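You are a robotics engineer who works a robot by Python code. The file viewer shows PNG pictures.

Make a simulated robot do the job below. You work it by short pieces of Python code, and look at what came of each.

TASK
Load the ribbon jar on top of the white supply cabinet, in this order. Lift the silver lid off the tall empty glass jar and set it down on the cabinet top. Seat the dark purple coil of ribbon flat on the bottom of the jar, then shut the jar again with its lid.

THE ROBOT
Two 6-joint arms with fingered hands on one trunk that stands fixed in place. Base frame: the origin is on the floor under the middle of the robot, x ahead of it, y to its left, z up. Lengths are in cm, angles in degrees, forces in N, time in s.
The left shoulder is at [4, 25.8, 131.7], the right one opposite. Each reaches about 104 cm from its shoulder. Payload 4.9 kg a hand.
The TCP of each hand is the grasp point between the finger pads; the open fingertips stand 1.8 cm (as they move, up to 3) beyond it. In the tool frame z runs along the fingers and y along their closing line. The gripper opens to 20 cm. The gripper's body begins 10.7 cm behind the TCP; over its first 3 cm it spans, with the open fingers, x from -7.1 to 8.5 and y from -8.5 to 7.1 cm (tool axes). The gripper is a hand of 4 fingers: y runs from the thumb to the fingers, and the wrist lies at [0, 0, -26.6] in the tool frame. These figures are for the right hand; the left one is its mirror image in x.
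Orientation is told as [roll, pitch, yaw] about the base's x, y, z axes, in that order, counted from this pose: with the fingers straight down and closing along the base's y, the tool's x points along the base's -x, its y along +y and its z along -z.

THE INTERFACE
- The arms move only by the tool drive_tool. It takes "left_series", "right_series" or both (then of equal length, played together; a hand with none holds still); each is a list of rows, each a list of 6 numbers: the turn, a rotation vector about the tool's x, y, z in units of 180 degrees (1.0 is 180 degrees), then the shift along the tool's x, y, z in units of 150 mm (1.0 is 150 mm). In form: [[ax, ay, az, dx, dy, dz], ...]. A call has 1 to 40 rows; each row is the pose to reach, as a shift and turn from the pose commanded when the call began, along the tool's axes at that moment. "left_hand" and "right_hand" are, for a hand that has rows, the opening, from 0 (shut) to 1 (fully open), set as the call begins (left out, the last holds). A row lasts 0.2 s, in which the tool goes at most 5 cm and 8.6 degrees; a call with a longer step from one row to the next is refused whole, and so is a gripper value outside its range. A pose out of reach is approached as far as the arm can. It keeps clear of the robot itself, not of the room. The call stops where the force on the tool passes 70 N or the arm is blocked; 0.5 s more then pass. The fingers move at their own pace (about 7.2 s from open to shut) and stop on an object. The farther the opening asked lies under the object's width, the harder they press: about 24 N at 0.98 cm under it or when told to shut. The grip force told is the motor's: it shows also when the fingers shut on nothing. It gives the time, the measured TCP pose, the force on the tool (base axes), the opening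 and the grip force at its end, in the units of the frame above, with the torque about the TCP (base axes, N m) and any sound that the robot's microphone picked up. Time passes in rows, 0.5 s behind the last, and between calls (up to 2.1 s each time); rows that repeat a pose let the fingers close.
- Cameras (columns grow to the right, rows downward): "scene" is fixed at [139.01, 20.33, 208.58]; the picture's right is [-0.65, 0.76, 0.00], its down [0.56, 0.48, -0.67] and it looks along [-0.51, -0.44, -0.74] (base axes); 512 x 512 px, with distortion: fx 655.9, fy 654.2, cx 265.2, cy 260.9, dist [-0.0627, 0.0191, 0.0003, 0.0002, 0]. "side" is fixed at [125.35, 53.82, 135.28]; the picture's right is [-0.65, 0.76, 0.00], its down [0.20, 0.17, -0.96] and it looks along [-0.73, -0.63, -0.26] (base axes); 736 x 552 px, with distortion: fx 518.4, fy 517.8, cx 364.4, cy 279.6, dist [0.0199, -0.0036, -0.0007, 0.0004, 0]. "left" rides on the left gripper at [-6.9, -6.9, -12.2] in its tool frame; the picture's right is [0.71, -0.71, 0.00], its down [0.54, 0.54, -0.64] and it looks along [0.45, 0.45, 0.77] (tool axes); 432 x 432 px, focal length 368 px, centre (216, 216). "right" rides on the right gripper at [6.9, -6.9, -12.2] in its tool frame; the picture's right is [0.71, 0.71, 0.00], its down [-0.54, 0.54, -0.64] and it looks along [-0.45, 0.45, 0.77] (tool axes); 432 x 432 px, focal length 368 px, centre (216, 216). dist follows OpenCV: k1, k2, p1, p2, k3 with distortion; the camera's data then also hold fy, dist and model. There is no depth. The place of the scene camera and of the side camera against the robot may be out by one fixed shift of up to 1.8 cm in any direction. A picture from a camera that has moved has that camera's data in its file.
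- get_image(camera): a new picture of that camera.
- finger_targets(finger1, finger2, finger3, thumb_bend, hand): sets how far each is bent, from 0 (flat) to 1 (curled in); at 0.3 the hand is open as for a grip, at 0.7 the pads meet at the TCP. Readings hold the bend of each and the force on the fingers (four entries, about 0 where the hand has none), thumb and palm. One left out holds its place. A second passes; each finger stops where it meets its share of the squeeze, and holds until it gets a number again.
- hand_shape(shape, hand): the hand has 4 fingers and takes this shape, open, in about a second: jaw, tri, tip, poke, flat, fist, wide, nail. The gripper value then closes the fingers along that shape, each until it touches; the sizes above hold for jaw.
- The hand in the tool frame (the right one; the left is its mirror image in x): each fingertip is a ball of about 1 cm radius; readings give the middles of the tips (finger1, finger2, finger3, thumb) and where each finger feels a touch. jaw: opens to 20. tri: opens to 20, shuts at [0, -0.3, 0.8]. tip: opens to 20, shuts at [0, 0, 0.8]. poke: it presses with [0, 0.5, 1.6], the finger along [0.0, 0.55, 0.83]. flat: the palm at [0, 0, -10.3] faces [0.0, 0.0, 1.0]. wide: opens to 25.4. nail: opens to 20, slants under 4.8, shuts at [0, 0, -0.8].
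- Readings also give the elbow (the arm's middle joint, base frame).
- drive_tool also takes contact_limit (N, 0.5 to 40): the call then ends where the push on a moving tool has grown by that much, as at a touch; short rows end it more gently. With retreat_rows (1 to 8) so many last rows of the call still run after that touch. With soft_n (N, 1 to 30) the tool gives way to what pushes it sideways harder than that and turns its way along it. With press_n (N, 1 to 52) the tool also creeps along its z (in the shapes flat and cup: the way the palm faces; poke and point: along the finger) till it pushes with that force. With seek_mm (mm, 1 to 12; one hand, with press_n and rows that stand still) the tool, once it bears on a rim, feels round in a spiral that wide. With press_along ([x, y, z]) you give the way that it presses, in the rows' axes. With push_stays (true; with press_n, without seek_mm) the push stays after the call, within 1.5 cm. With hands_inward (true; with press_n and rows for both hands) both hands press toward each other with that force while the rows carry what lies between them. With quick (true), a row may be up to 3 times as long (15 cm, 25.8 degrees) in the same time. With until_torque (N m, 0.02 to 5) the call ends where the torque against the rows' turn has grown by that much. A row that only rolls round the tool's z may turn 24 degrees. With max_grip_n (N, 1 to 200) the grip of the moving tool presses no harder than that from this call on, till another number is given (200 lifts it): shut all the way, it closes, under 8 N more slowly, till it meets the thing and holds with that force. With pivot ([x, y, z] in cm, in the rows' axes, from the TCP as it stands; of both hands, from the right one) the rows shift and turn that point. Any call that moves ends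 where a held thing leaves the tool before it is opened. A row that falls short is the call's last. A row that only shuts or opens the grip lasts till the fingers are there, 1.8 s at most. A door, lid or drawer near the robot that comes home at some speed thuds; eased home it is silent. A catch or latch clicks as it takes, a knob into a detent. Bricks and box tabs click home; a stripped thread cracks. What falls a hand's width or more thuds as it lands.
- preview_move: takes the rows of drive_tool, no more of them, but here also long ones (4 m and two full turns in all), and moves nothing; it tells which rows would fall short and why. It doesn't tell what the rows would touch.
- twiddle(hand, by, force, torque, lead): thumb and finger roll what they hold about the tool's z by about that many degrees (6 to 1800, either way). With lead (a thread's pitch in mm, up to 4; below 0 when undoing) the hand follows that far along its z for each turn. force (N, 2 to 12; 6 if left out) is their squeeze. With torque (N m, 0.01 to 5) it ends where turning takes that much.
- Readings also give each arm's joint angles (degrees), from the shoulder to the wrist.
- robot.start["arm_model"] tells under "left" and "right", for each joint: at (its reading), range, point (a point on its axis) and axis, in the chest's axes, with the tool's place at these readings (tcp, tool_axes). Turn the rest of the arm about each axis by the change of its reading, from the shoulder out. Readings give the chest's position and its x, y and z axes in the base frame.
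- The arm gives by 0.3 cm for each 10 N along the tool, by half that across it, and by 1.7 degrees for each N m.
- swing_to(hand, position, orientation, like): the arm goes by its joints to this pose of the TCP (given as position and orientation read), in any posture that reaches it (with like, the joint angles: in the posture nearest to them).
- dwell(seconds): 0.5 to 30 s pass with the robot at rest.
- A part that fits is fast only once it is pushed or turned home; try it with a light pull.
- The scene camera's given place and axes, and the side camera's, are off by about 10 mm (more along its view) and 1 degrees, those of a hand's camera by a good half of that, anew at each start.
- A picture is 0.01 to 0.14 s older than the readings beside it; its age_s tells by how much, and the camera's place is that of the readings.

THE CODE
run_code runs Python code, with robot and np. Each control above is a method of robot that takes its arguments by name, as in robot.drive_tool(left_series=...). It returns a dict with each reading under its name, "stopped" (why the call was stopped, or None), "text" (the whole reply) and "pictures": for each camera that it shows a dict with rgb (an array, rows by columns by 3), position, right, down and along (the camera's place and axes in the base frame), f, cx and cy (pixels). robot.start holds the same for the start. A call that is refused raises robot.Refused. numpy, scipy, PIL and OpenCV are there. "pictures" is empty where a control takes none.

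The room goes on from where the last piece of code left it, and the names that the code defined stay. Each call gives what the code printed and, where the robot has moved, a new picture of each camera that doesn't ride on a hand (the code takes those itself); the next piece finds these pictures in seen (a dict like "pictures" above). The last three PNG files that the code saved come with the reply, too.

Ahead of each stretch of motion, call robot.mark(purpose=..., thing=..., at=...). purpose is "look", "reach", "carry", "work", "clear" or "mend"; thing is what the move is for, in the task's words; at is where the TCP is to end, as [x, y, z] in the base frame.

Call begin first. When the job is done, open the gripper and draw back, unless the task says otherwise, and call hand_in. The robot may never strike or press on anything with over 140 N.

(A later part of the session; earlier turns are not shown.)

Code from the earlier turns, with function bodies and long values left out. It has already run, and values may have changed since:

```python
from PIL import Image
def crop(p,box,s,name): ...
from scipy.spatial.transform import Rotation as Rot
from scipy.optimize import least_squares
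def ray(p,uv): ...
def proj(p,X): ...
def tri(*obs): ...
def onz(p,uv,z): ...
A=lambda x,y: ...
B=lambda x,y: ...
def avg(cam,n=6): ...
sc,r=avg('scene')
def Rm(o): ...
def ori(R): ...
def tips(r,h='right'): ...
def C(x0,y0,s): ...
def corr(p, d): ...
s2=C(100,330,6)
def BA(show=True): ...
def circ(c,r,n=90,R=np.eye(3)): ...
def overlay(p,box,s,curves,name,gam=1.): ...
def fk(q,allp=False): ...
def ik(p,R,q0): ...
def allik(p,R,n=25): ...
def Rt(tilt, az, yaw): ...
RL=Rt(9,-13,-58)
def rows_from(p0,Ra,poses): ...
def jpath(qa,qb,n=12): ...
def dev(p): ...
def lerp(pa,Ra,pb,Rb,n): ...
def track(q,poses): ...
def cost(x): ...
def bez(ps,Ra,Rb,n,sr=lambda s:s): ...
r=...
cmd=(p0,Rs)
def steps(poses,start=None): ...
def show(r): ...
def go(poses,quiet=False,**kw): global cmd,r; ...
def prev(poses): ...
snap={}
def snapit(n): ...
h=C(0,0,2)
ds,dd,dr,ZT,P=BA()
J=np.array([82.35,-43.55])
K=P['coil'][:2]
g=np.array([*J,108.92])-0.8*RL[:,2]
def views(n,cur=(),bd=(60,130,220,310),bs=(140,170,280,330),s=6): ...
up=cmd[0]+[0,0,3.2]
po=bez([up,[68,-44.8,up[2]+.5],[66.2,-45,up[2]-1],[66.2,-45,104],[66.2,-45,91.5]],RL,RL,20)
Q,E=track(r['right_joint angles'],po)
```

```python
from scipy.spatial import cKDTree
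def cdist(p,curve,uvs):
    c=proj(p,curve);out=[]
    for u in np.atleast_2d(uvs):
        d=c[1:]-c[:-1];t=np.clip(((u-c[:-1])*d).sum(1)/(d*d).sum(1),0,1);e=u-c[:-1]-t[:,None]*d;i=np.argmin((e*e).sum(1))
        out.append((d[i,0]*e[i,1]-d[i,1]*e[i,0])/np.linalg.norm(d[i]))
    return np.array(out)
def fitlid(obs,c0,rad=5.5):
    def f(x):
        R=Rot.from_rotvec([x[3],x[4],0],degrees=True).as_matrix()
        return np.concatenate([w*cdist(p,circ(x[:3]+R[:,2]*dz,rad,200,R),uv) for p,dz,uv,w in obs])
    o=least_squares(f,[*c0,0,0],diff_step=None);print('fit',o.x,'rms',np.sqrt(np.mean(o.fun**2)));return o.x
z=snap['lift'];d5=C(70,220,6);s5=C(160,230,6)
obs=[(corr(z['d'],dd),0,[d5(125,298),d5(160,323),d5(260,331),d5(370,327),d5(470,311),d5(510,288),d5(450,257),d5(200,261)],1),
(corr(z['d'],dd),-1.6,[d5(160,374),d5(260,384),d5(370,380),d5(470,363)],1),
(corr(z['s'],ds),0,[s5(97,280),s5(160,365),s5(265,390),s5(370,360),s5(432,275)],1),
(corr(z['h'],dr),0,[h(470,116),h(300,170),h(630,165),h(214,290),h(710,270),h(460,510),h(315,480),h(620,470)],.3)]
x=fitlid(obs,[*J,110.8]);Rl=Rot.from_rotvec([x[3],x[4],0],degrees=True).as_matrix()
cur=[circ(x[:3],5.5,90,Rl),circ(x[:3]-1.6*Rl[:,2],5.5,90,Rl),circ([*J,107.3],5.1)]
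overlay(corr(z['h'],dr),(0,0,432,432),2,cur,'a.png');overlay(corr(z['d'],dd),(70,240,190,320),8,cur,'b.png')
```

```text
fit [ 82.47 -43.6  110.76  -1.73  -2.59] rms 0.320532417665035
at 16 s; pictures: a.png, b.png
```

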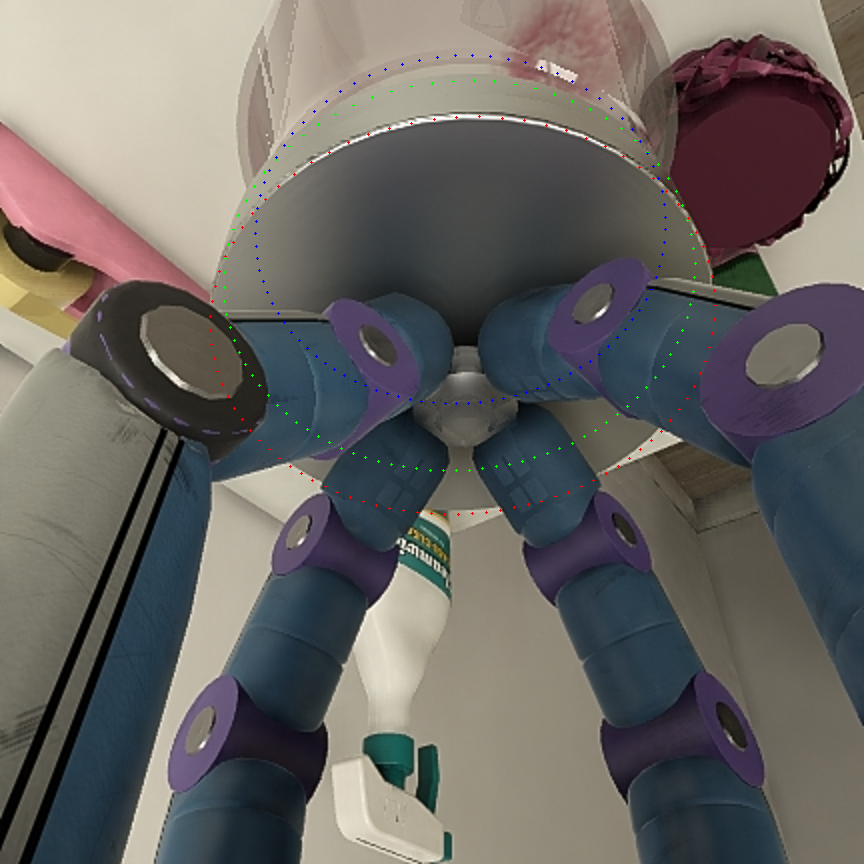

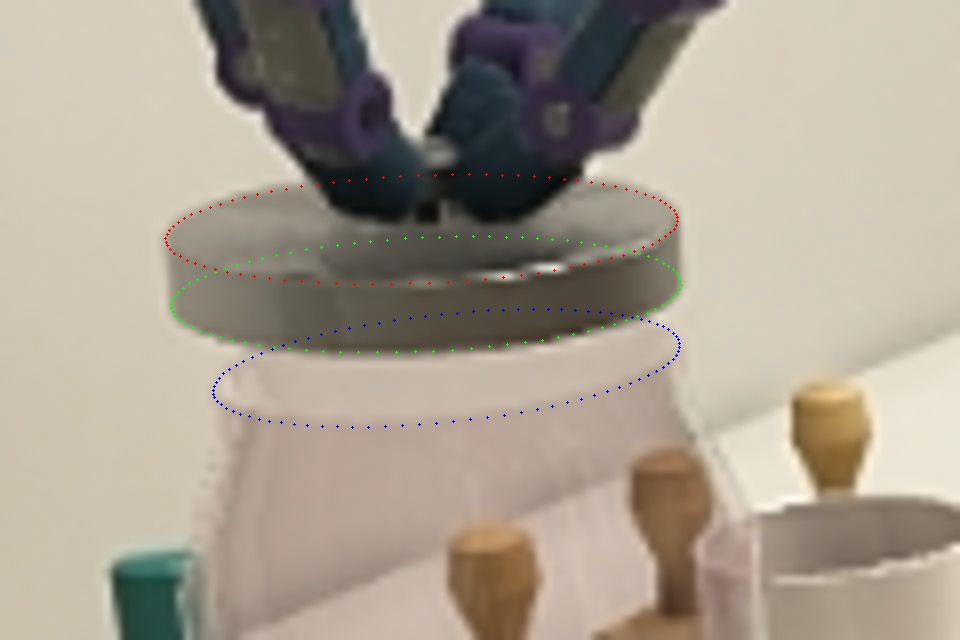

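```python
RL2=Rl.T@RL
def lean(R,t,az=-15): return Rot.from_rotvec(np.array([np.sin(np.radians(az)),-np.cos(np.radians(az)),0])*t,degrees=True).as_matrix()@R
n=22
po=bez([up,[72,-44.2,up[2]+.8],[65.5,-44.4,up[2]+.5],[66.2,-44.5,102],[66.2,-44.7,94],[66.2,-44.7,91.3]],RL,RL2,n)
ss=np.linspace(0,1,n+1)[1:]
po=[(p,lean(R,14*np.sin(np.pi*min(1,s/.8))**1.3 if s<.8 else 0)) for (p,R),s in zip(po,ss)]
Q,E=track(r['right_joint angles'],po)
lidT=(circ(x[:3]-1.6*Rl[:,2],5.5,60,Rl)-up)@RL
def jarclear(pts):
    rr=np.linalg.norm(pts[:,:2]-J,axis=1);rj=np.interp(pts[:,2],[103,106.3],[6.3,5.2])
    return np.hypot(np.maximum(0,rr-rj),np.maximum(0,pts[:,2]-107.4)).min()
cl=[jarclear(p+lidT@R.T) for p,R in po]
print(np.array(cl),Q[:,5],E.max(),steps(po));t=prev(po);print(t)
if t.startswith('every') and min(cl)>1.2:
    go(po)
    lid_path=po
    z=views('lidlow',[circ([66.3,-44.9,ZT],5.5)],bd=(130,280,260,400),bs=(190,220,310,340),s=7)
```

```text
[1.77 1.93 2.02 2.02 1.91 1.66 1.33 1.52 2.29 2.61 2.66 2.9  3.29 3.61
 3.88 4.1  4.27 4.35 4.36 4.37 4.38 4.38] [-136.95 -144.77 -149.82 -152.63 -153.52 -152.97 -151.56 -149.84 -148.22
 -146.95 -146.16 -145.87 -145.99 -146.36 -146.76 -146.94 -146.6  -144.6
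 -141.85 -139.56 -137.72 -136.36] 3.032042179410001e-11 (np.float64(2.280374262191794), np.float64(2.405680331616167))
every row is in reach
right fingertips at the last pose, as now bent (base frame): [[65.3, -43.2, 90.3], [67.8, -43.8, 90.6], [67.2, -46.3, 90.6], [64.8, -45.7, 90.2]]
stopped: None
t: 21.3
right_position: [66.22, -44.84, 91.18]
right_orientation: [5.2, -3.8, -58.4]
right_force: [-1.0, 0.2, -1.4]
right_torque: [0.01, -0.02, -0.02]
right_opening: 1.63
right_grasp_force: 13.5
right_shape: jaw
right_bend: [0.67, 0.67, 0.67, 0.67]
right_finger forces: [12.7, 14.2, 10.9, 0.0, 15.2, 0.0]
right_fingertips: [[1.75, 0.05, 0.81], [-0.05, 1.77, 0.72], [-1.86, 0.01, 0.69], [0.03, -1.66, 0.8]]
right_touch: [[1.09, 0.04, 0.85], [0.04, 1.17, 0.85], [-1.07, -0.06, 0.66], [-0.02, -1.05, 0.99]]
right_joint angles: [33.3, 23.1, 0.0, 79.0, 71.9, -135.8, 14.6]
right_elbow: [25.71, -40.18, 104.82]
right joints allow a turn about the tool's z of: [150.0, -180.0]
err [ 0.02 -0.14 -0.12] [-0.18 -0.24 -0.15]
at 21 s; pictures: scene, side, a.png, b.png, c.png
```

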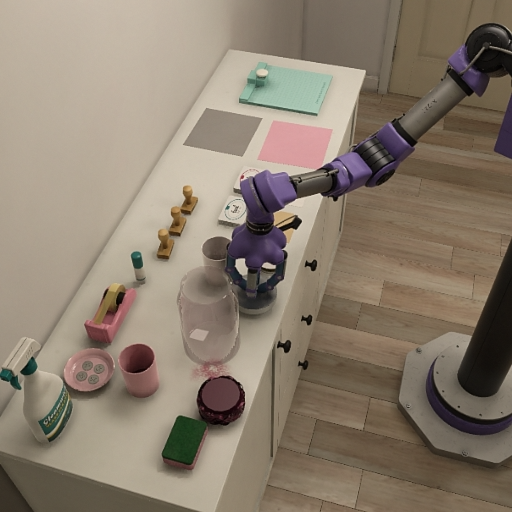

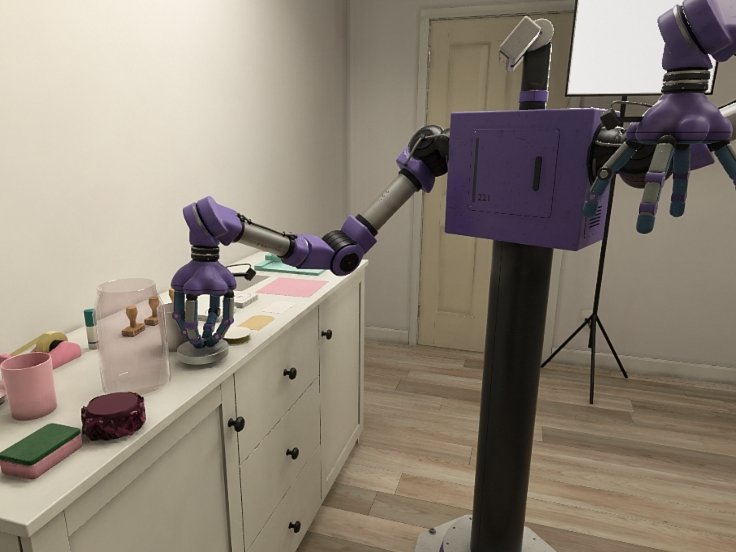

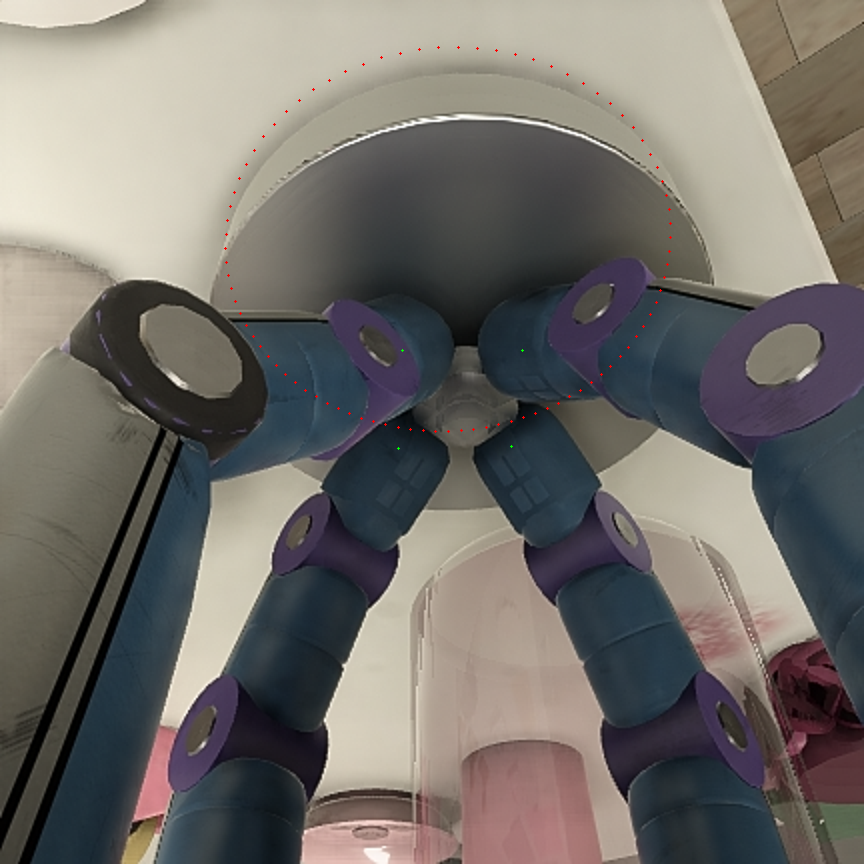

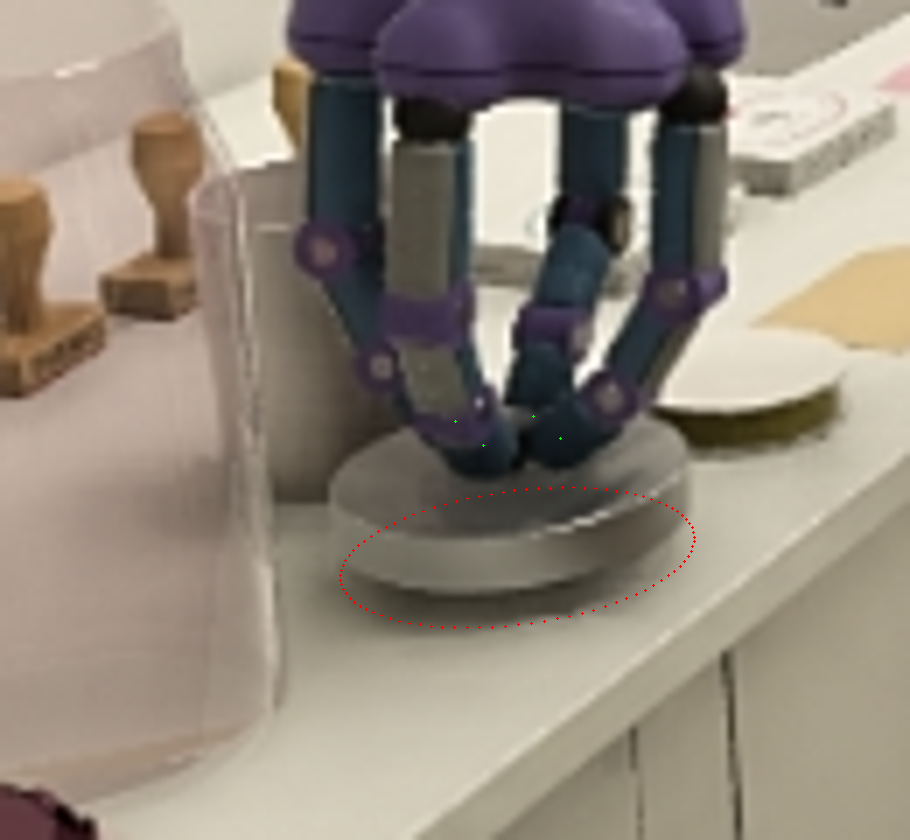

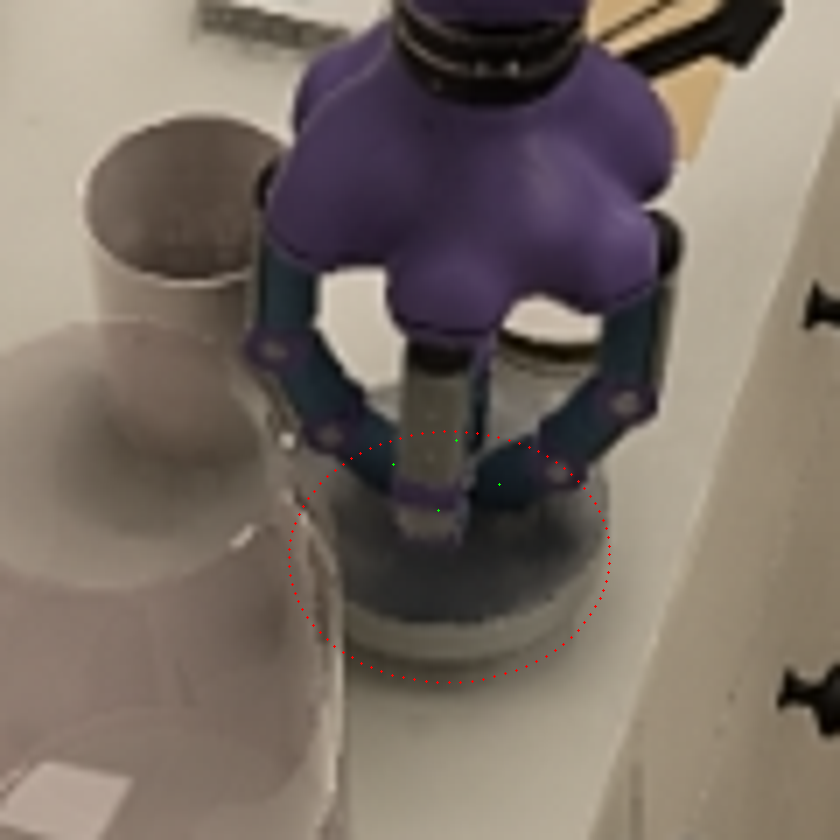

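```python
go(lerp(*cmd,np.array([66.2,-44.7,89.75]),RL2,7),contact_limit=2.5)
```

```text
stopped: stopped in row 7 (right hand): the force on the tool changed by as much as was asked; the commanded pose now lies on the row's line, as far along as the tool got
t: 23.2
right_position: [66.06, -44.68, 89.95]
right_orientation: [5.2, -3.8, -58.4]
right_force: [0.2, -0.7, 1.3]
right_torque: [-0.04, -0.04, -0.02]
right_opening: 1.63
right_grasp_force: 14.3
right_shape: jaw
right_bend: [0.67, 0.67, 0.67, 0.67]
right_finger forces: [12.8, 14.3, 11.3, 0.0, 15.4, 0.0]
right_fingertips: [[1.75, 0.05, 0.81], [-0.05, 1.77, 0.72], [-1.86, 0.01, 0.69], [0.03, -1.66, 0.8]]
right_touch: [[1.11, 0.02, 0.83], [0.02, 1.11, 0.84], [-1.11, 0.05, 0.7], [-0.07, -1.05, 0.91]]
right_joint angles: [32.5, 22.8, 0.0, 78.5, 69.8, -133.2, 12.7]
right_elbow: [25.25, -40.14, 104.59]
right joints allow a turn about the tool's z of: [160.0, -180.0]
stopped in row 7 (right hand): the force on the tool changed by as much as was asked; the commanded pose now lies on the row's line, as far along as the tool got
err [-0.14  0.02  0.2 ] [-0.18 -0.24 -0.15]
at 23 s; pictures: scene, side
```

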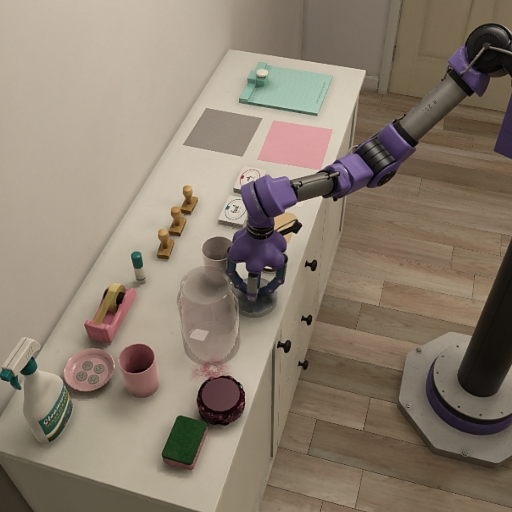

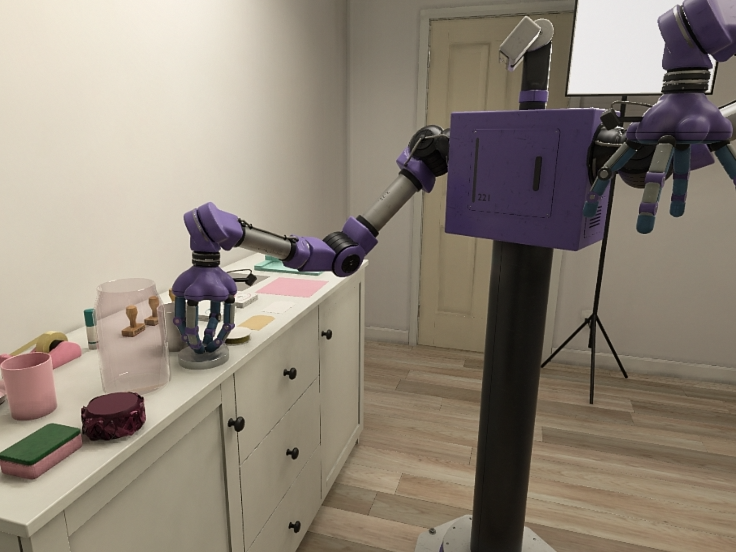

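```python
cmd=(np.array([66.2,-44.7,89.95]),RL2);lid_down=cmd
robot.mark(purpose='clear',thing='silver lid',at=[66.2,-44.2,94.])
go([(cmd[0]+[0,0,.05],RL2),(cmd[0]+[0,0,.05],RL2),(cmd[0]+[0,0,.1],RL2)]+bez([cmd[0]+[0,0,.1],cmd[0]+[0,0,1],cmd[0]+[0,.6,4.5]],RL2,RL2,5),right_hand=0.2)
z=snapit('rel');SC=corr(z['s'],ds);SD=corr(z['d'],dd)
def stretch(p,lo=90,hi=220):
    q=dict(p);q['rgb']=np.clip((p['rgb'].astype(float)-lo)*255/(hi-lo),0,255).astype(np.uint8);return q
cur=[circ([*J,107.3],5.1,40),circ([*J,107.3],4.8,40)]
overlay(stretch(SC),(170,255,250,325),12,cur,'a.png');overlay(stretch(SD,140,230),(85,265,175,320),12,cur,'b.png')
overlay(stretch(SD,0,130),(70,380,160,450),12,[circ([*K,90.7],3.9,40),circ([*K,89.7],4.5,40)],'c.png')
```

```text
stopped: None
t: 26.1
right_position: [66.06, -44.27, 94.62]
right_orientation: [5.3, -3.7, -58.5]
right_force: [-0.4, 0.7, -0.6]
right_torque: [-0.01, -0.03, -0.02]
right_opening: 4.1
right_grasp_force: 0.0
right_shape: jaw
right_bend: [0.62, 0.62, 0.62, 0.62]
right_finger forces: [0.0, 0.0, 0.0, 0.1, 0.0, 0.0]
right_fingertips: [[2.99, 0.07, 0.8], [-0.07, 3.01, 0.84], [-3.06, -0.02, 0.79], [-0.01, -2.95, 0.79]]
right_joint angles: [35.3, 23.0, 0.0, 81.2, 77.6, -143.4, 21.0]
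right_elbow: [26.67, -40.74, 105.41]
right joints allow a turn about the tool's z of: [150.0, -190.0]
err [-0.14 -0.17  0.17] [-0.04 -0.27 -0.24]
at 26 s; pictures: scene, side, a.png, b.png, c.png
```

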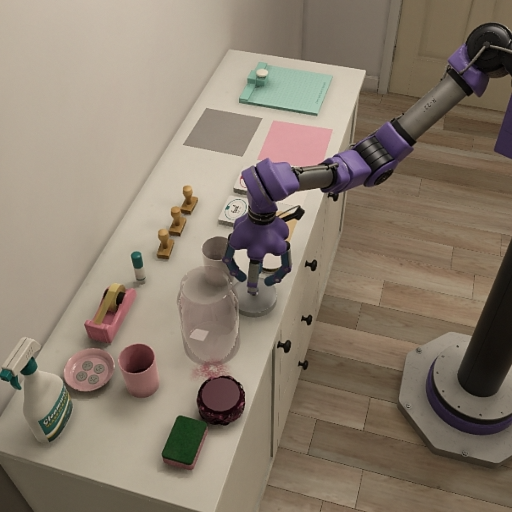

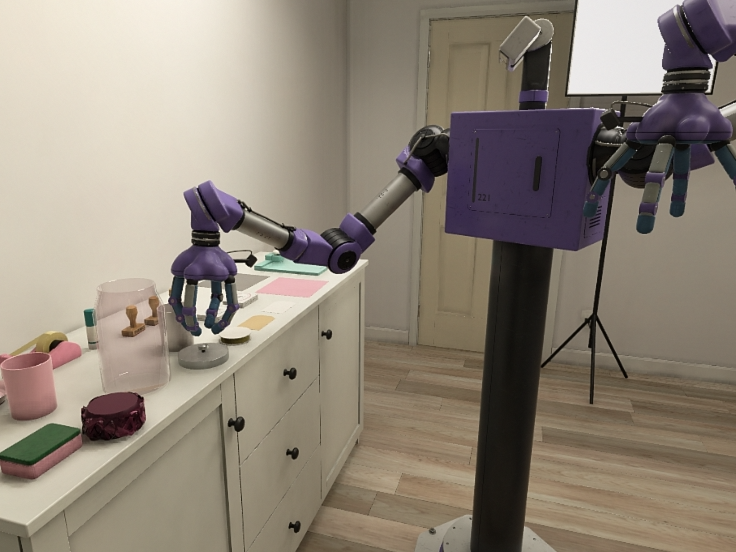

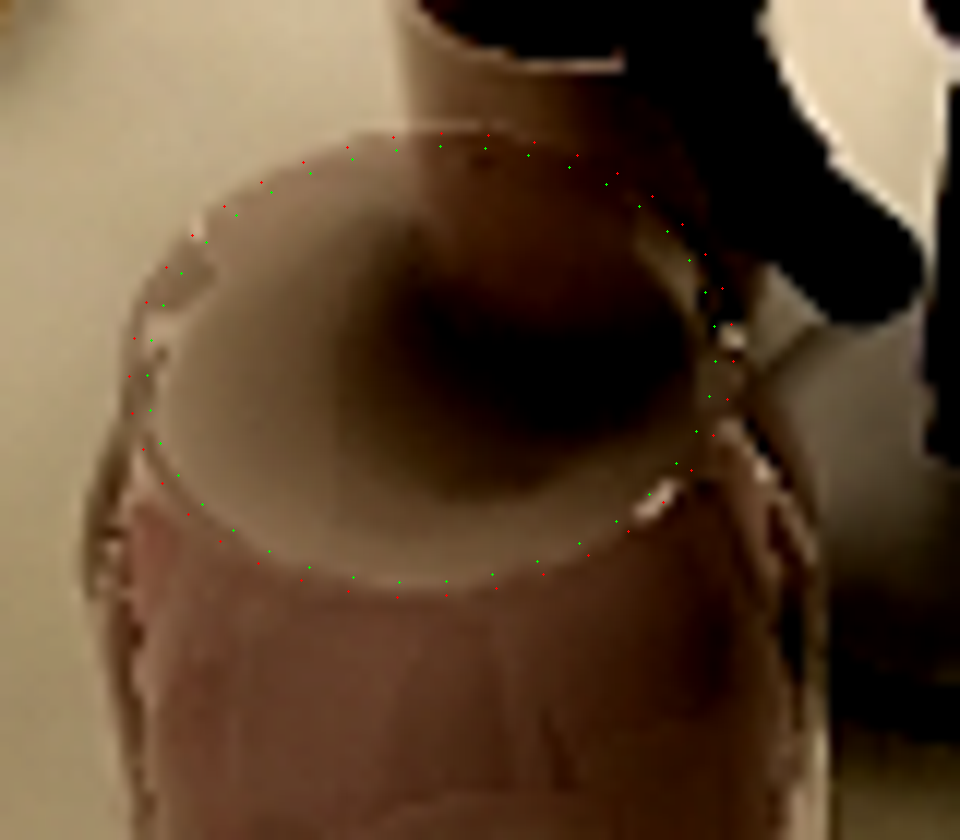

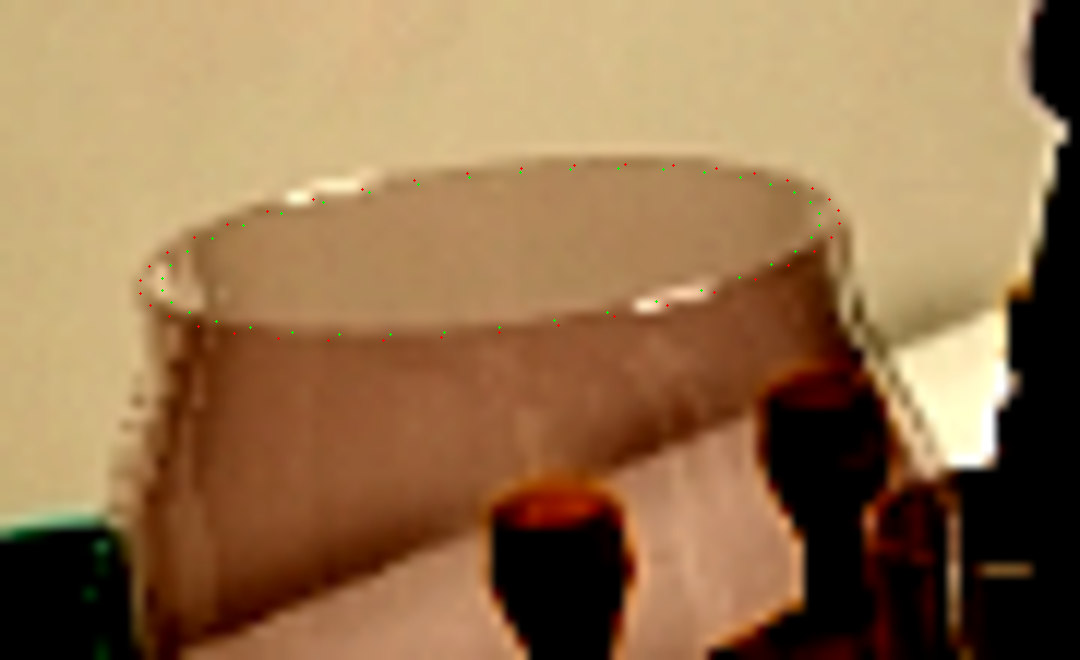

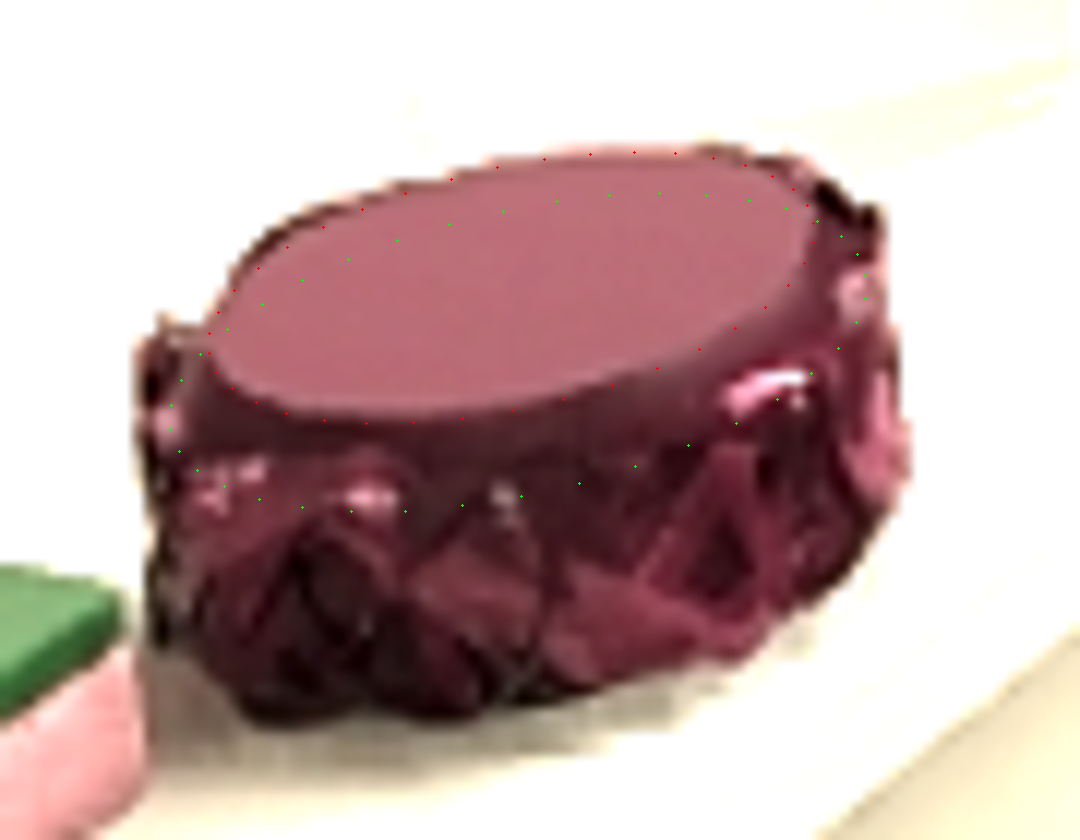

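```python
def finger_pts(rt):
    xs=[1,3.45,7,11,14.6]
    j=[(5.3,-10.7),(np.interp(rt,xs,[5.0,5.9,7.8,9.3,10.8]),np.interp(rt,xs,[-4.6,-4.7,-5,-5.7,-7])),(np.interp(rt,xs,[3,4.9,7.8,10.7,13.4]),np.interp(rt,xs,[-.8,-1.1,-1.4,-1.7,-3.6])),(rt,np.interp(rt,xs,[.8,.8,.8,.8,-1.3]))]
    j=np.array(j);return np.concatenate([np.linspace(j[i],j[i+1],6) for i in range(3)])
def hand_pts(ry,rx):
    out=[]
    for d,rt in (((1,0),rx),((0,1),ry),((-1,0),rx),((0,-1),ry)):
        f=finger_pts(rt);out.append(np.c_[f[:,0]*d[0],f[:,0]*d[1],f[:,1],np.full(len(f),1.2)])
        out.append([[5*d[0],5*d[1],-12.3,2.1]])
    out.append([[7.3,-7.3,-12.8,2.],[0,0,-14,5],[0,0,-20,3.5],[0,0,-27,5.5]])
    return np.concatenate(out)
e1=onz(SC,s2(690,1085),ZT);e2=onz(SC,s2(1060,10),ZT);ed=(e1-e2)[:2];ed/=np.linalg.norm(ed);en=np.array([-ed[1],ed[0]]);print(e1,e2,en,'coil from edge',(e1[:2]-K)@en)
def clear(p,R,H):
    X=p+H[:,:3]@R.T;rad=H[:,3]
    def cyl(c,rj,top): return (np.hypot(np.maximum(0,np.linalg.norm(X[:,:2]-c,axis=1)-rj),np.maximum(0,X[:,2]-top))-rad).min()
    tab=(np.hypot(np.maximum(0,(X[:,:2]-e1[:2])@en),np.maximum(0,X[:,2]-ZT))-rad).min()
    return np.array([cyl(J,np.interp(X[:,2],[103,106.3],[6.3,5.2]),107.4),tab,cyl(K,4.95,90.75),cyl([66.04,-56.1],3.8,96.1),cyl([66.3,-44.9],5.5,88.5),cyl([99.6,-47.9],3.8,96.2)])
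for ph,th in ((20,38),(25,40),(30,42),(35,45),(40,48)):
    R=Rt(th,-ph,-ph);p=np.array([*K,89.3])-.8*R[:,2]
    print(ph,th,clear(p,R,hand_pts(6.8,14.6)),ik(p,R,[56,-3,0,33,-7,-67,-32]),ik(np.array([*J,108.5])-.8*R[:,2],R,[56,-3,0,33,-7,-67,-32])[0])
```

```text
[110.1  -17.18  86.05] [ 70.27 -34.66  86.05] [-0.4   0.92] coil from edge 5.917792615029441
20 38 [-0.03  1.72  0.65 19.32 10.26  8.84] (array([ 56.34,  -0.21,   0.  ,  34.24,   2.51, -64.76, -47.59]), np.float64(1.9072618868711044e-13)) [  46.67   14.36    0.     79.04   36.7  -108.36  -41.87]
25 40 [ 0.17  2.05  0.65 20.53 10.78  8.44] (array([ 56.19,  -1.53,   0.  ,  33.63,  -3.91, -64.02, -39.76]), np.float64(9.303559658827812e-14)) [  45.81   12.49    0.     80.03   30.7  -107.09  -37.99]
30 42 [ 0.48  2.05  0.65 21.86 11.52  8.01] (array([ 57.  ,  -2.87,   0.  ,  31.18, -10.77, -63.27, -31.36]), np.float64(7.3281206860786e-14)) [  45.25   10.43    0.     80.41   24.31 -105.88  -34.18]
35 45 [ 0.69  2.05  0.65 22.98 12.36  7.91] (array([ 58.14,  -4.33,   0.  ,  27.57, -19.25, -62.09, -21.72]), np.float64(3.834990557743715e-13)) [  44.31    8.09    0.     80.86   16.53 -103.6   -30.74]
40 48 [ 0.91  2.05  0.65 23.29 13.42  8.01] (array([ 62.53,  -5.7 ,   0.  ,  17.74, -29.33, -60.  ,  -9.59]), np.float64(1.9896077187039107e-12)) [  43.75    5.62    0.     80.43    8.38 -101.39  -27.14]
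at 26 s; pictures: none, as the robot has not moved
```

```python
RC=Rt(45,-35,-35);gC=np.array([*K,89.3])-.8*RC[:,2]
midC=np.array([79.,-21.5,101.5]);preC=gC-7*RC[:,2]
A1=bez([cmd[0],[66.5,-36,99],[70,-24,102],midC],RL2,RC,16,sr=lambda s:s**1.4)
A2=bez([midC,gC-11*RC[:,2],preC],RC,RC,14)
for i,(p,R) in enumerate(A1): print(p,clear(p,R,hand_pts(*[min(11,3+.28*(i+2))]*2)))
for i,(p,R) in enumerate([A1[-1]]+A2): print(p,clear(p,R,hand_pts(max(6.8,11-.28*i),14.6)))
Q,E=track(r['right_joint angles'],A1+A2);print(Q[::3],E.max(),steps(A1+A2));print(prev(A1+A2+lerp(preC,RC,gC,RC,4)))
```

```text
[ 66.29 -42.54  95.28] [ 4.87  6.92 18.55  4.79  4.47 25.33]
[ 66.47 -40.91  96.08] [ 5.44  7.65 18.    6.48  5.24 25.63]
[ 66.72 -39.22  96.83] [ 5.31  8.32 17.54  8.29  5.96 25.48]
[ 67.06 -37.5   97.54] [ 4.91  9.09 17.08 10.2   6.64 25.37]
[ 67.49 -35.77  98.2 ] [ 4.66  9.73 16.56 12.16  7.36 25.31]
[ 68.01 -34.05  98.81] [ 4.59 10.32 16.14 14.01  8.2  25.31]
[ 68.62 -32.35  99.37] [ 4.73 10.92 15.84 15.44  9.11 25.25]
[ 69.34 -30.7   99.87] [ 5.12 11.55 15.64 16.81 10.07 25.17]
[ 70.15 -29.11 100.31] [ 5.67 12.16 15.54 18.11 11.05 25.11]
[ 71.07 -27.61 100.69] [ 6.26 12.73 15.51 19.34 12.02 25.09]
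[ 72.1  -26.22 101.  ] [ 7.01 13.23 15.53 20.48 12.97 25.08]
[ 73.25 -24.95 101.25] [ 8.   13.65 15.49 21.54 13.88 25.07]
[ 74.5  -23.82 101.42] [ 9.04 13.96 15.38 22.49 14.74 25.06]
[ 75.88 -22.86 101.53] [10.12 14.15 15.35 23.35 15.55 25.03]
[ 77.38 -22.08 101.55] [10.15 14.24 15.39 24.11 16.32 24.97]
[ 79.  -21.5 101.5] [ 9.53 14.22 15.2  24.78 17.05 24.85]
[ 79.  -21.5 101.5] [ 8.19 13.87 16.46 21.76 14.85 25.41]
[ 79.93 -22.21 100.95] [ 7.18 13.21 15.25 21.52 14.49 24.23]
[ 80.82 -22.88 100.42] [ 6.24 12.62 14.09 21.36 14.22 23.09]
[ 81.67 -23.51  99.89] [ 5.39 12.08 12.98 21.28 14.02 22.02]
[ 82.47 -24.12  99.38] [ 4.63 11.56 11.93 21.27 13.9  20.99]
[ 83.22 -24.68  98.88] [ 3.97 11.06 10.92 21.32 13.85 20.02]
[ 83.93 -25.21  98.38] [ 3.39 10.57  9.97 21.43 13.85 19.11]
[ 84.6  -25.71  97.9 ] [ 2.91 10.08  9.06 21.58 13.92 18.25]
[ 85.22 -26.17  97.43] [ 2.53  9.61  8.2  21.69 14.03 17.44]
[ 85.8  -26.59  96.97] [ 2.23  9.15  7.38 21.77 14.18 16.68]
[ 86.33 -26.98  96.52] [ 2.03  8.7   6.61 21.89 14.35 15.97]
[ 86.82 -27.34  96.07] [ 1.91  8.26  5.87 22.04 14.46 15.3 ]
[ 87.26 -27.66  95.64] [ 1.86  7.83  5.18 22.21 14.53 14.69]
[ 87.66 -27.94  95.22] [ 1.88  7.41  4.51 22.41 14.62 14.12]
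[ 88.01 -28.19  94.82] [ 1.94  7.    3.88 22.61 14.73 13.6 ]
[[  35.54   20.88    0.     82.79   77.63 -146.48   23.38]
 [  35.44   13.18    0.     88.57   70.68 -151.13   24.86]
 [  35.42    3.05    0.     91.82   51.89 -146.67   15.22]
 [  35.18   -7.32    0.     91.74   26.24 -132.9    -1.59]
 [  34.85  -15.33    0.     88.36    3.02 -115.    -16.8 ]
 [  35.11  -19.13    0.     81.89  -14.64  -96.2   -27.2 ]
 [  38.08  -15.09    0.     75.58  -12.36  -92.88  -26.19]
 [  40.8   -12.12    0.     69.39  -11.37  -89.07  -25.66]
 [  43.28   -9.96    0.     63.49  -11.23  -85.18  -25.36]
 [  45.45   -8.44    0.     58.07  -11.67  -81.49  -25.11]] 5.865477258209165e-11 (np.float64(1.901126089185487), np.float64(4.017012481604671))
right hand would fall short: row 13, 14, 15, 16, 17, 18, 19 (row 13: the arm would meet the robot's body; short by 0.5 cm and 1.0 degrees; another posture of the arm reaches the last pose)
right fingertips at the last pose, as now bent (base frame): [[90.8, -30.2, 87.2], [94.3, -29.0, 89.4], [94.3, -32.7, 91.5], [90.8, -33.9, 89.4]]
at 26 s; pictures: scene, side
```

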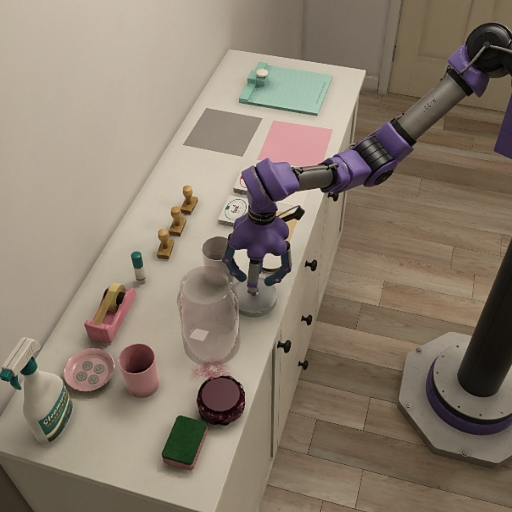

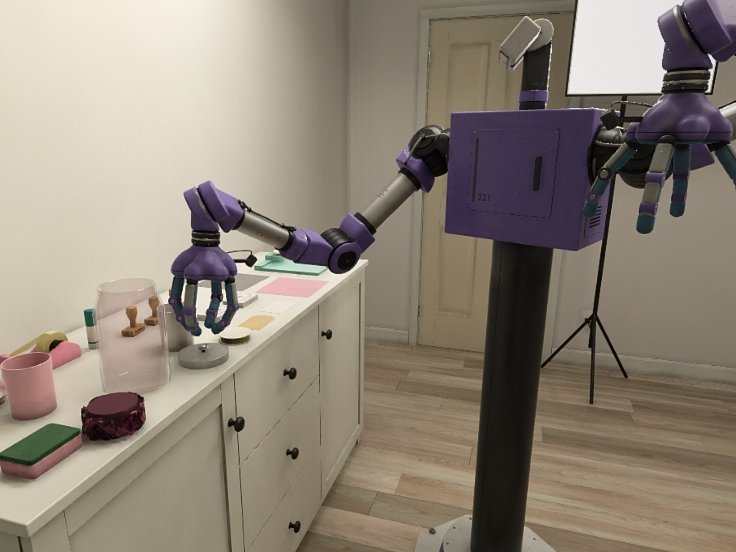

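```python
midC=np.array([81.,-24.,100.5]);RCm=Rt(38,-27,-38)
A1=bez([cmd[0],[66.5,-36,99],[71,-25,101.5],midC],RL2,RCm,18,sr=lambda s:s**1.3)
A2=bez([midC,gC-11*RC[:,2],preC],RCm,RC,15)
c1=np.array([clear(p,R,hand_pts(*[min(11,3+.28*(i+2))]*2)) for i,(p,R) in enumerate(A1)]);print(c1.min(0))
c2=np.array([clear(p,R,hand_pts(max(6.8,11-.28*i),14.6)) for i,(p,R) in enumerate([A1[-1]]+A2)]);print(c2[0],c2.min(0))
t=prev(A1+A2+lerp(preC,RC,gC,RC,4));print(t)
if t.startswith('every') and min(c1.min(),c2.min())>1.3:
    robot.mark(purpose='reach',thing='dark purple coil of ribbon',at=list(map(float,gC)))
    go(A1,right_hand=1.0,quiet=True)
    if not r['stopped']:
        r=robot.hand_shape(shape='tip',hand='right');show(r)
        z=views('midC',[circ([*K,90.7],3.9)],bd=(60,200,330,460),bs=(160,210,370,450),s=4)
```

```text
[ 3.79  6.82 12.46  4.59  4.37 20.23]
[ 5.24 11.33 13.63 19.86 12.45 20.08] [ 2.01  7.    3.72 19.86 12.45 13.6 ]
every row is in reach
right fingertips at the last pose, as now bent (base frame): [[90.8, -30.2, 87.2], [94.3, -29.0, 89.4], [94.3, -32.7, 91.5], [90.8, -33.9, 89.4]]
err [-0.13 -0.2   0.02] [-0.06  0.03 -0.29]
stopped: None
t: 31.1
right_position: [80.91, -24.16, 100.54]
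right_orientation: [8.5, -37.2, -41.1]
right_force: [-0.1, -0.1, 0.8]
right_torque: [0.01, 0.03, 0.03]
right_opening: 20.01
right_grasp_force: 0.1
right_shape: tip
right_bend: [0.0, 0.3, 0.0, 0.29]
right_finger forces: [0.0, 0.0, 0.1, 0.0, 0.1, 0.1]
right_fingertips: [[14.15, 0.01, -1.0], [-0.02, 11.0, 0.76], [-14.08, 0.02, -0.74], [0.01, -10.98, 0.8]]
right_joint angles: [39.5, -10.9, 0.0, 78.5, 4.1, -101.5, -21.5]
right_elbow: [29.96, -19.28, 105.21]
at 31 s; pictures: scene, side, a.png, b.png, c.png
```

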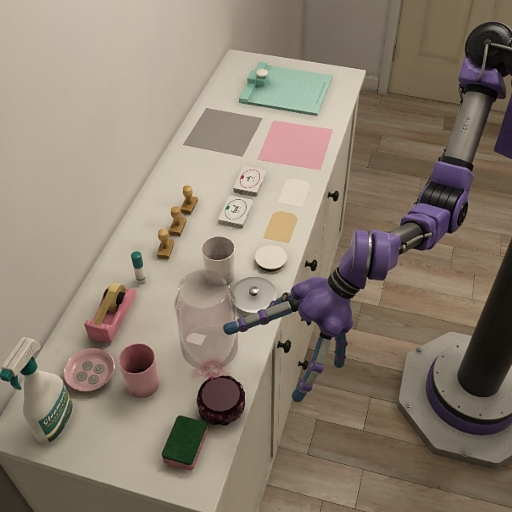

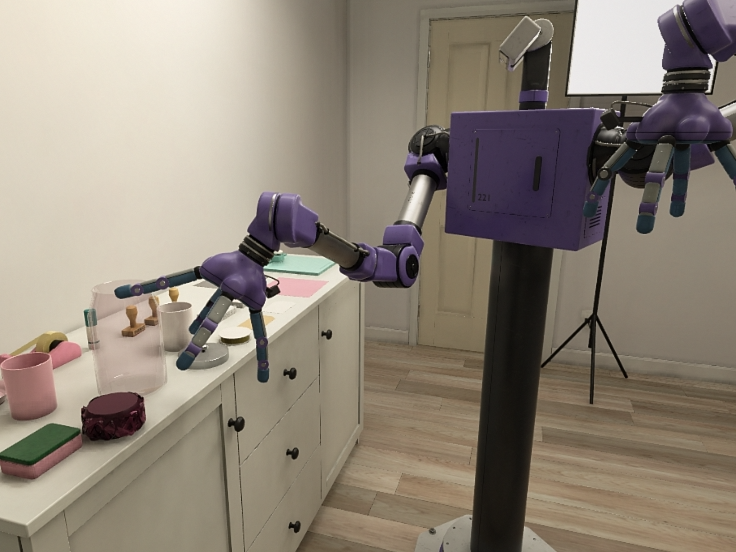

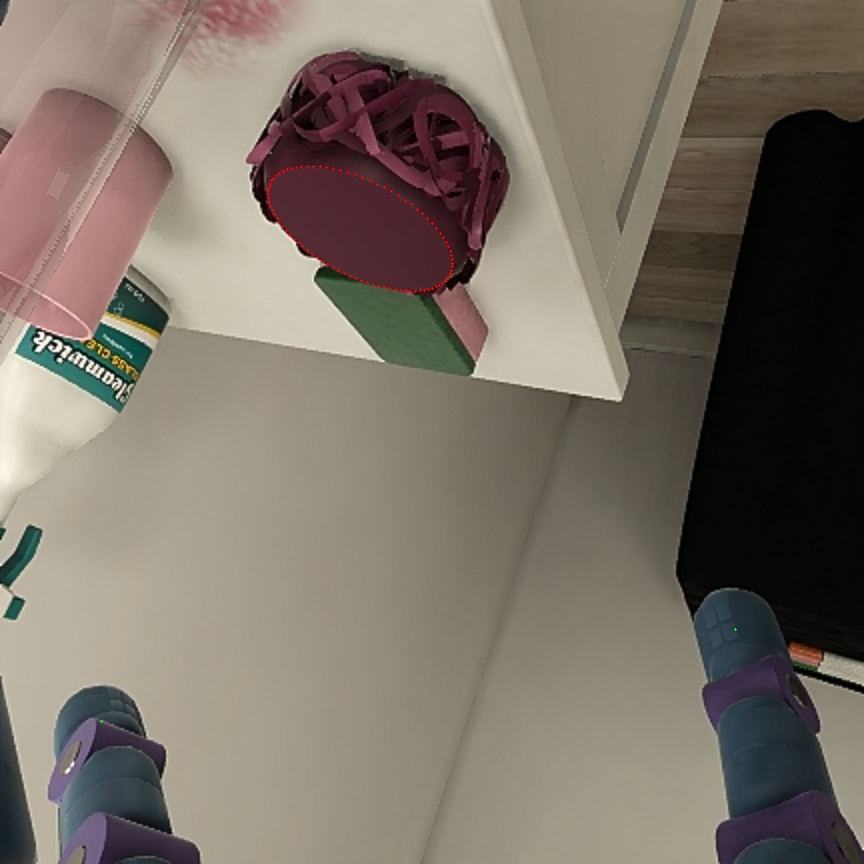

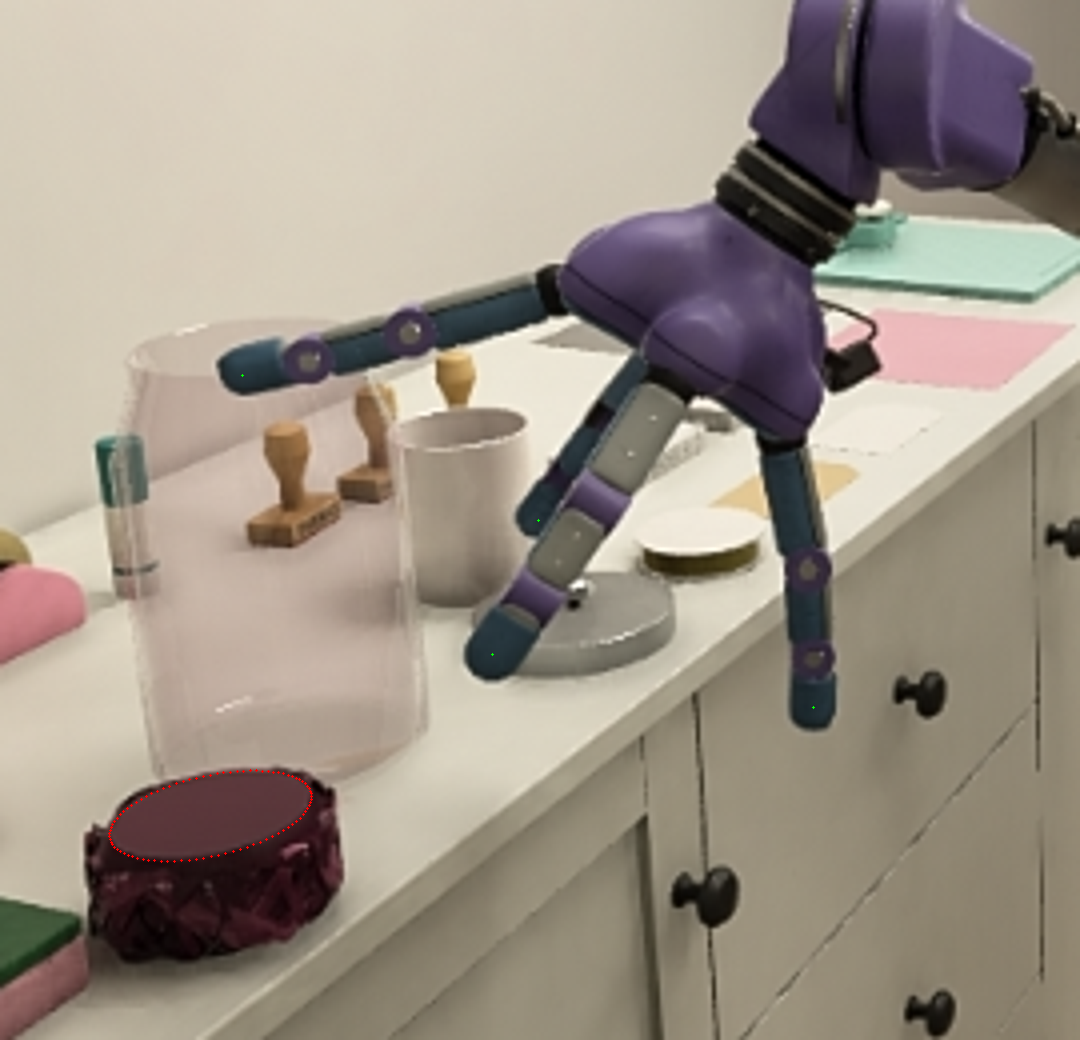

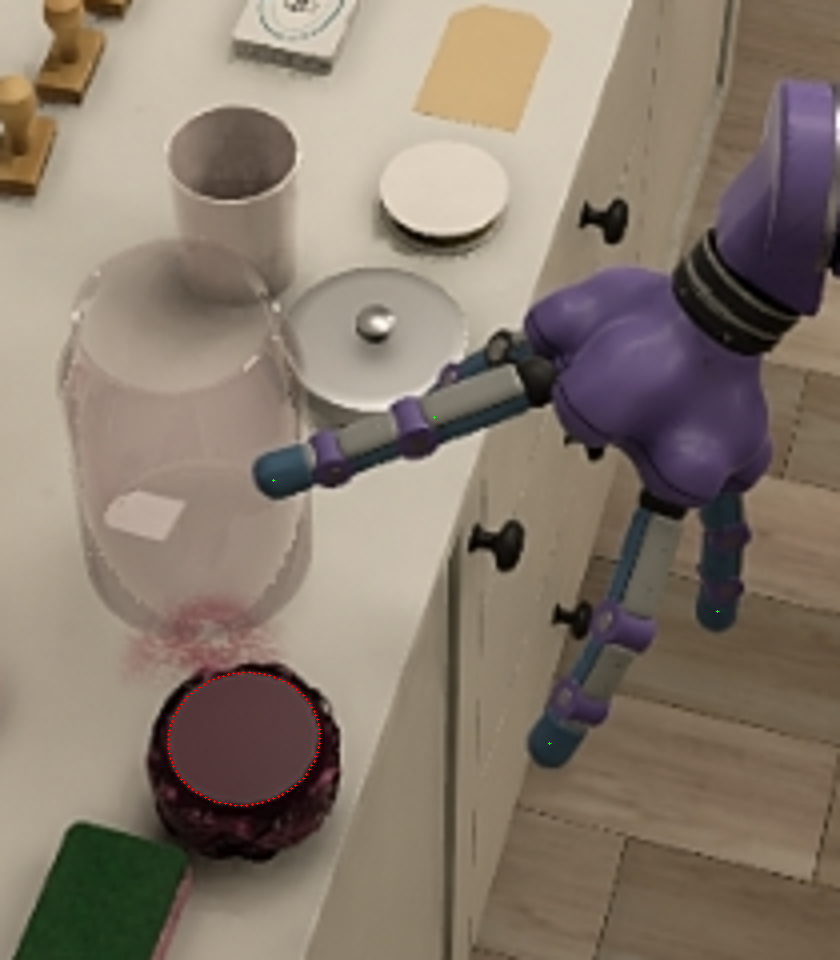

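```python
z=snap['midC'];SC=corr(z['s'],ds);SD=corr(z['d'],dd)
print(np.array([clear(p,R,hand_pts(*[min(11,3+.9*(i+2))]*2))[[0,3]] for i,(p,R) in enumerate(A1)]).T)
cur=[circ([*J,107.35],5.15,40),circ([*J,86.6],6.2,40)]
overlay(stretch(SC),(165,255,255,375),10,cur,'a.png');overlay(stretch(SD,140,230),(80,265,180,400),9,cur,'b.png')
dif=np.abs(z['s']['rgb'].astype(int)-sc['rgb']).sum(2);Image.fromarray(np.clip(dif*3,0,255).astype(np.uint8)).resize((1024,1024)).save('c.png')
```

```text
[[ 4.38  4.53  4.51  3.56  2.5   1.41  0.32 -0.65 -0.72 -0.45  0.24  1.23
   2.36  3.55  4.79  6.02  6.36  5.24]
 [ 4.01  5.2   6.49  7.77  9.09 10.54 11.51 12.11 12.98 13.84 14.69 15.51
  16.3  17.07 17.8  18.51 19.19 19.86]]
at 31 s; pictures: a.png, b.png, c.png
```

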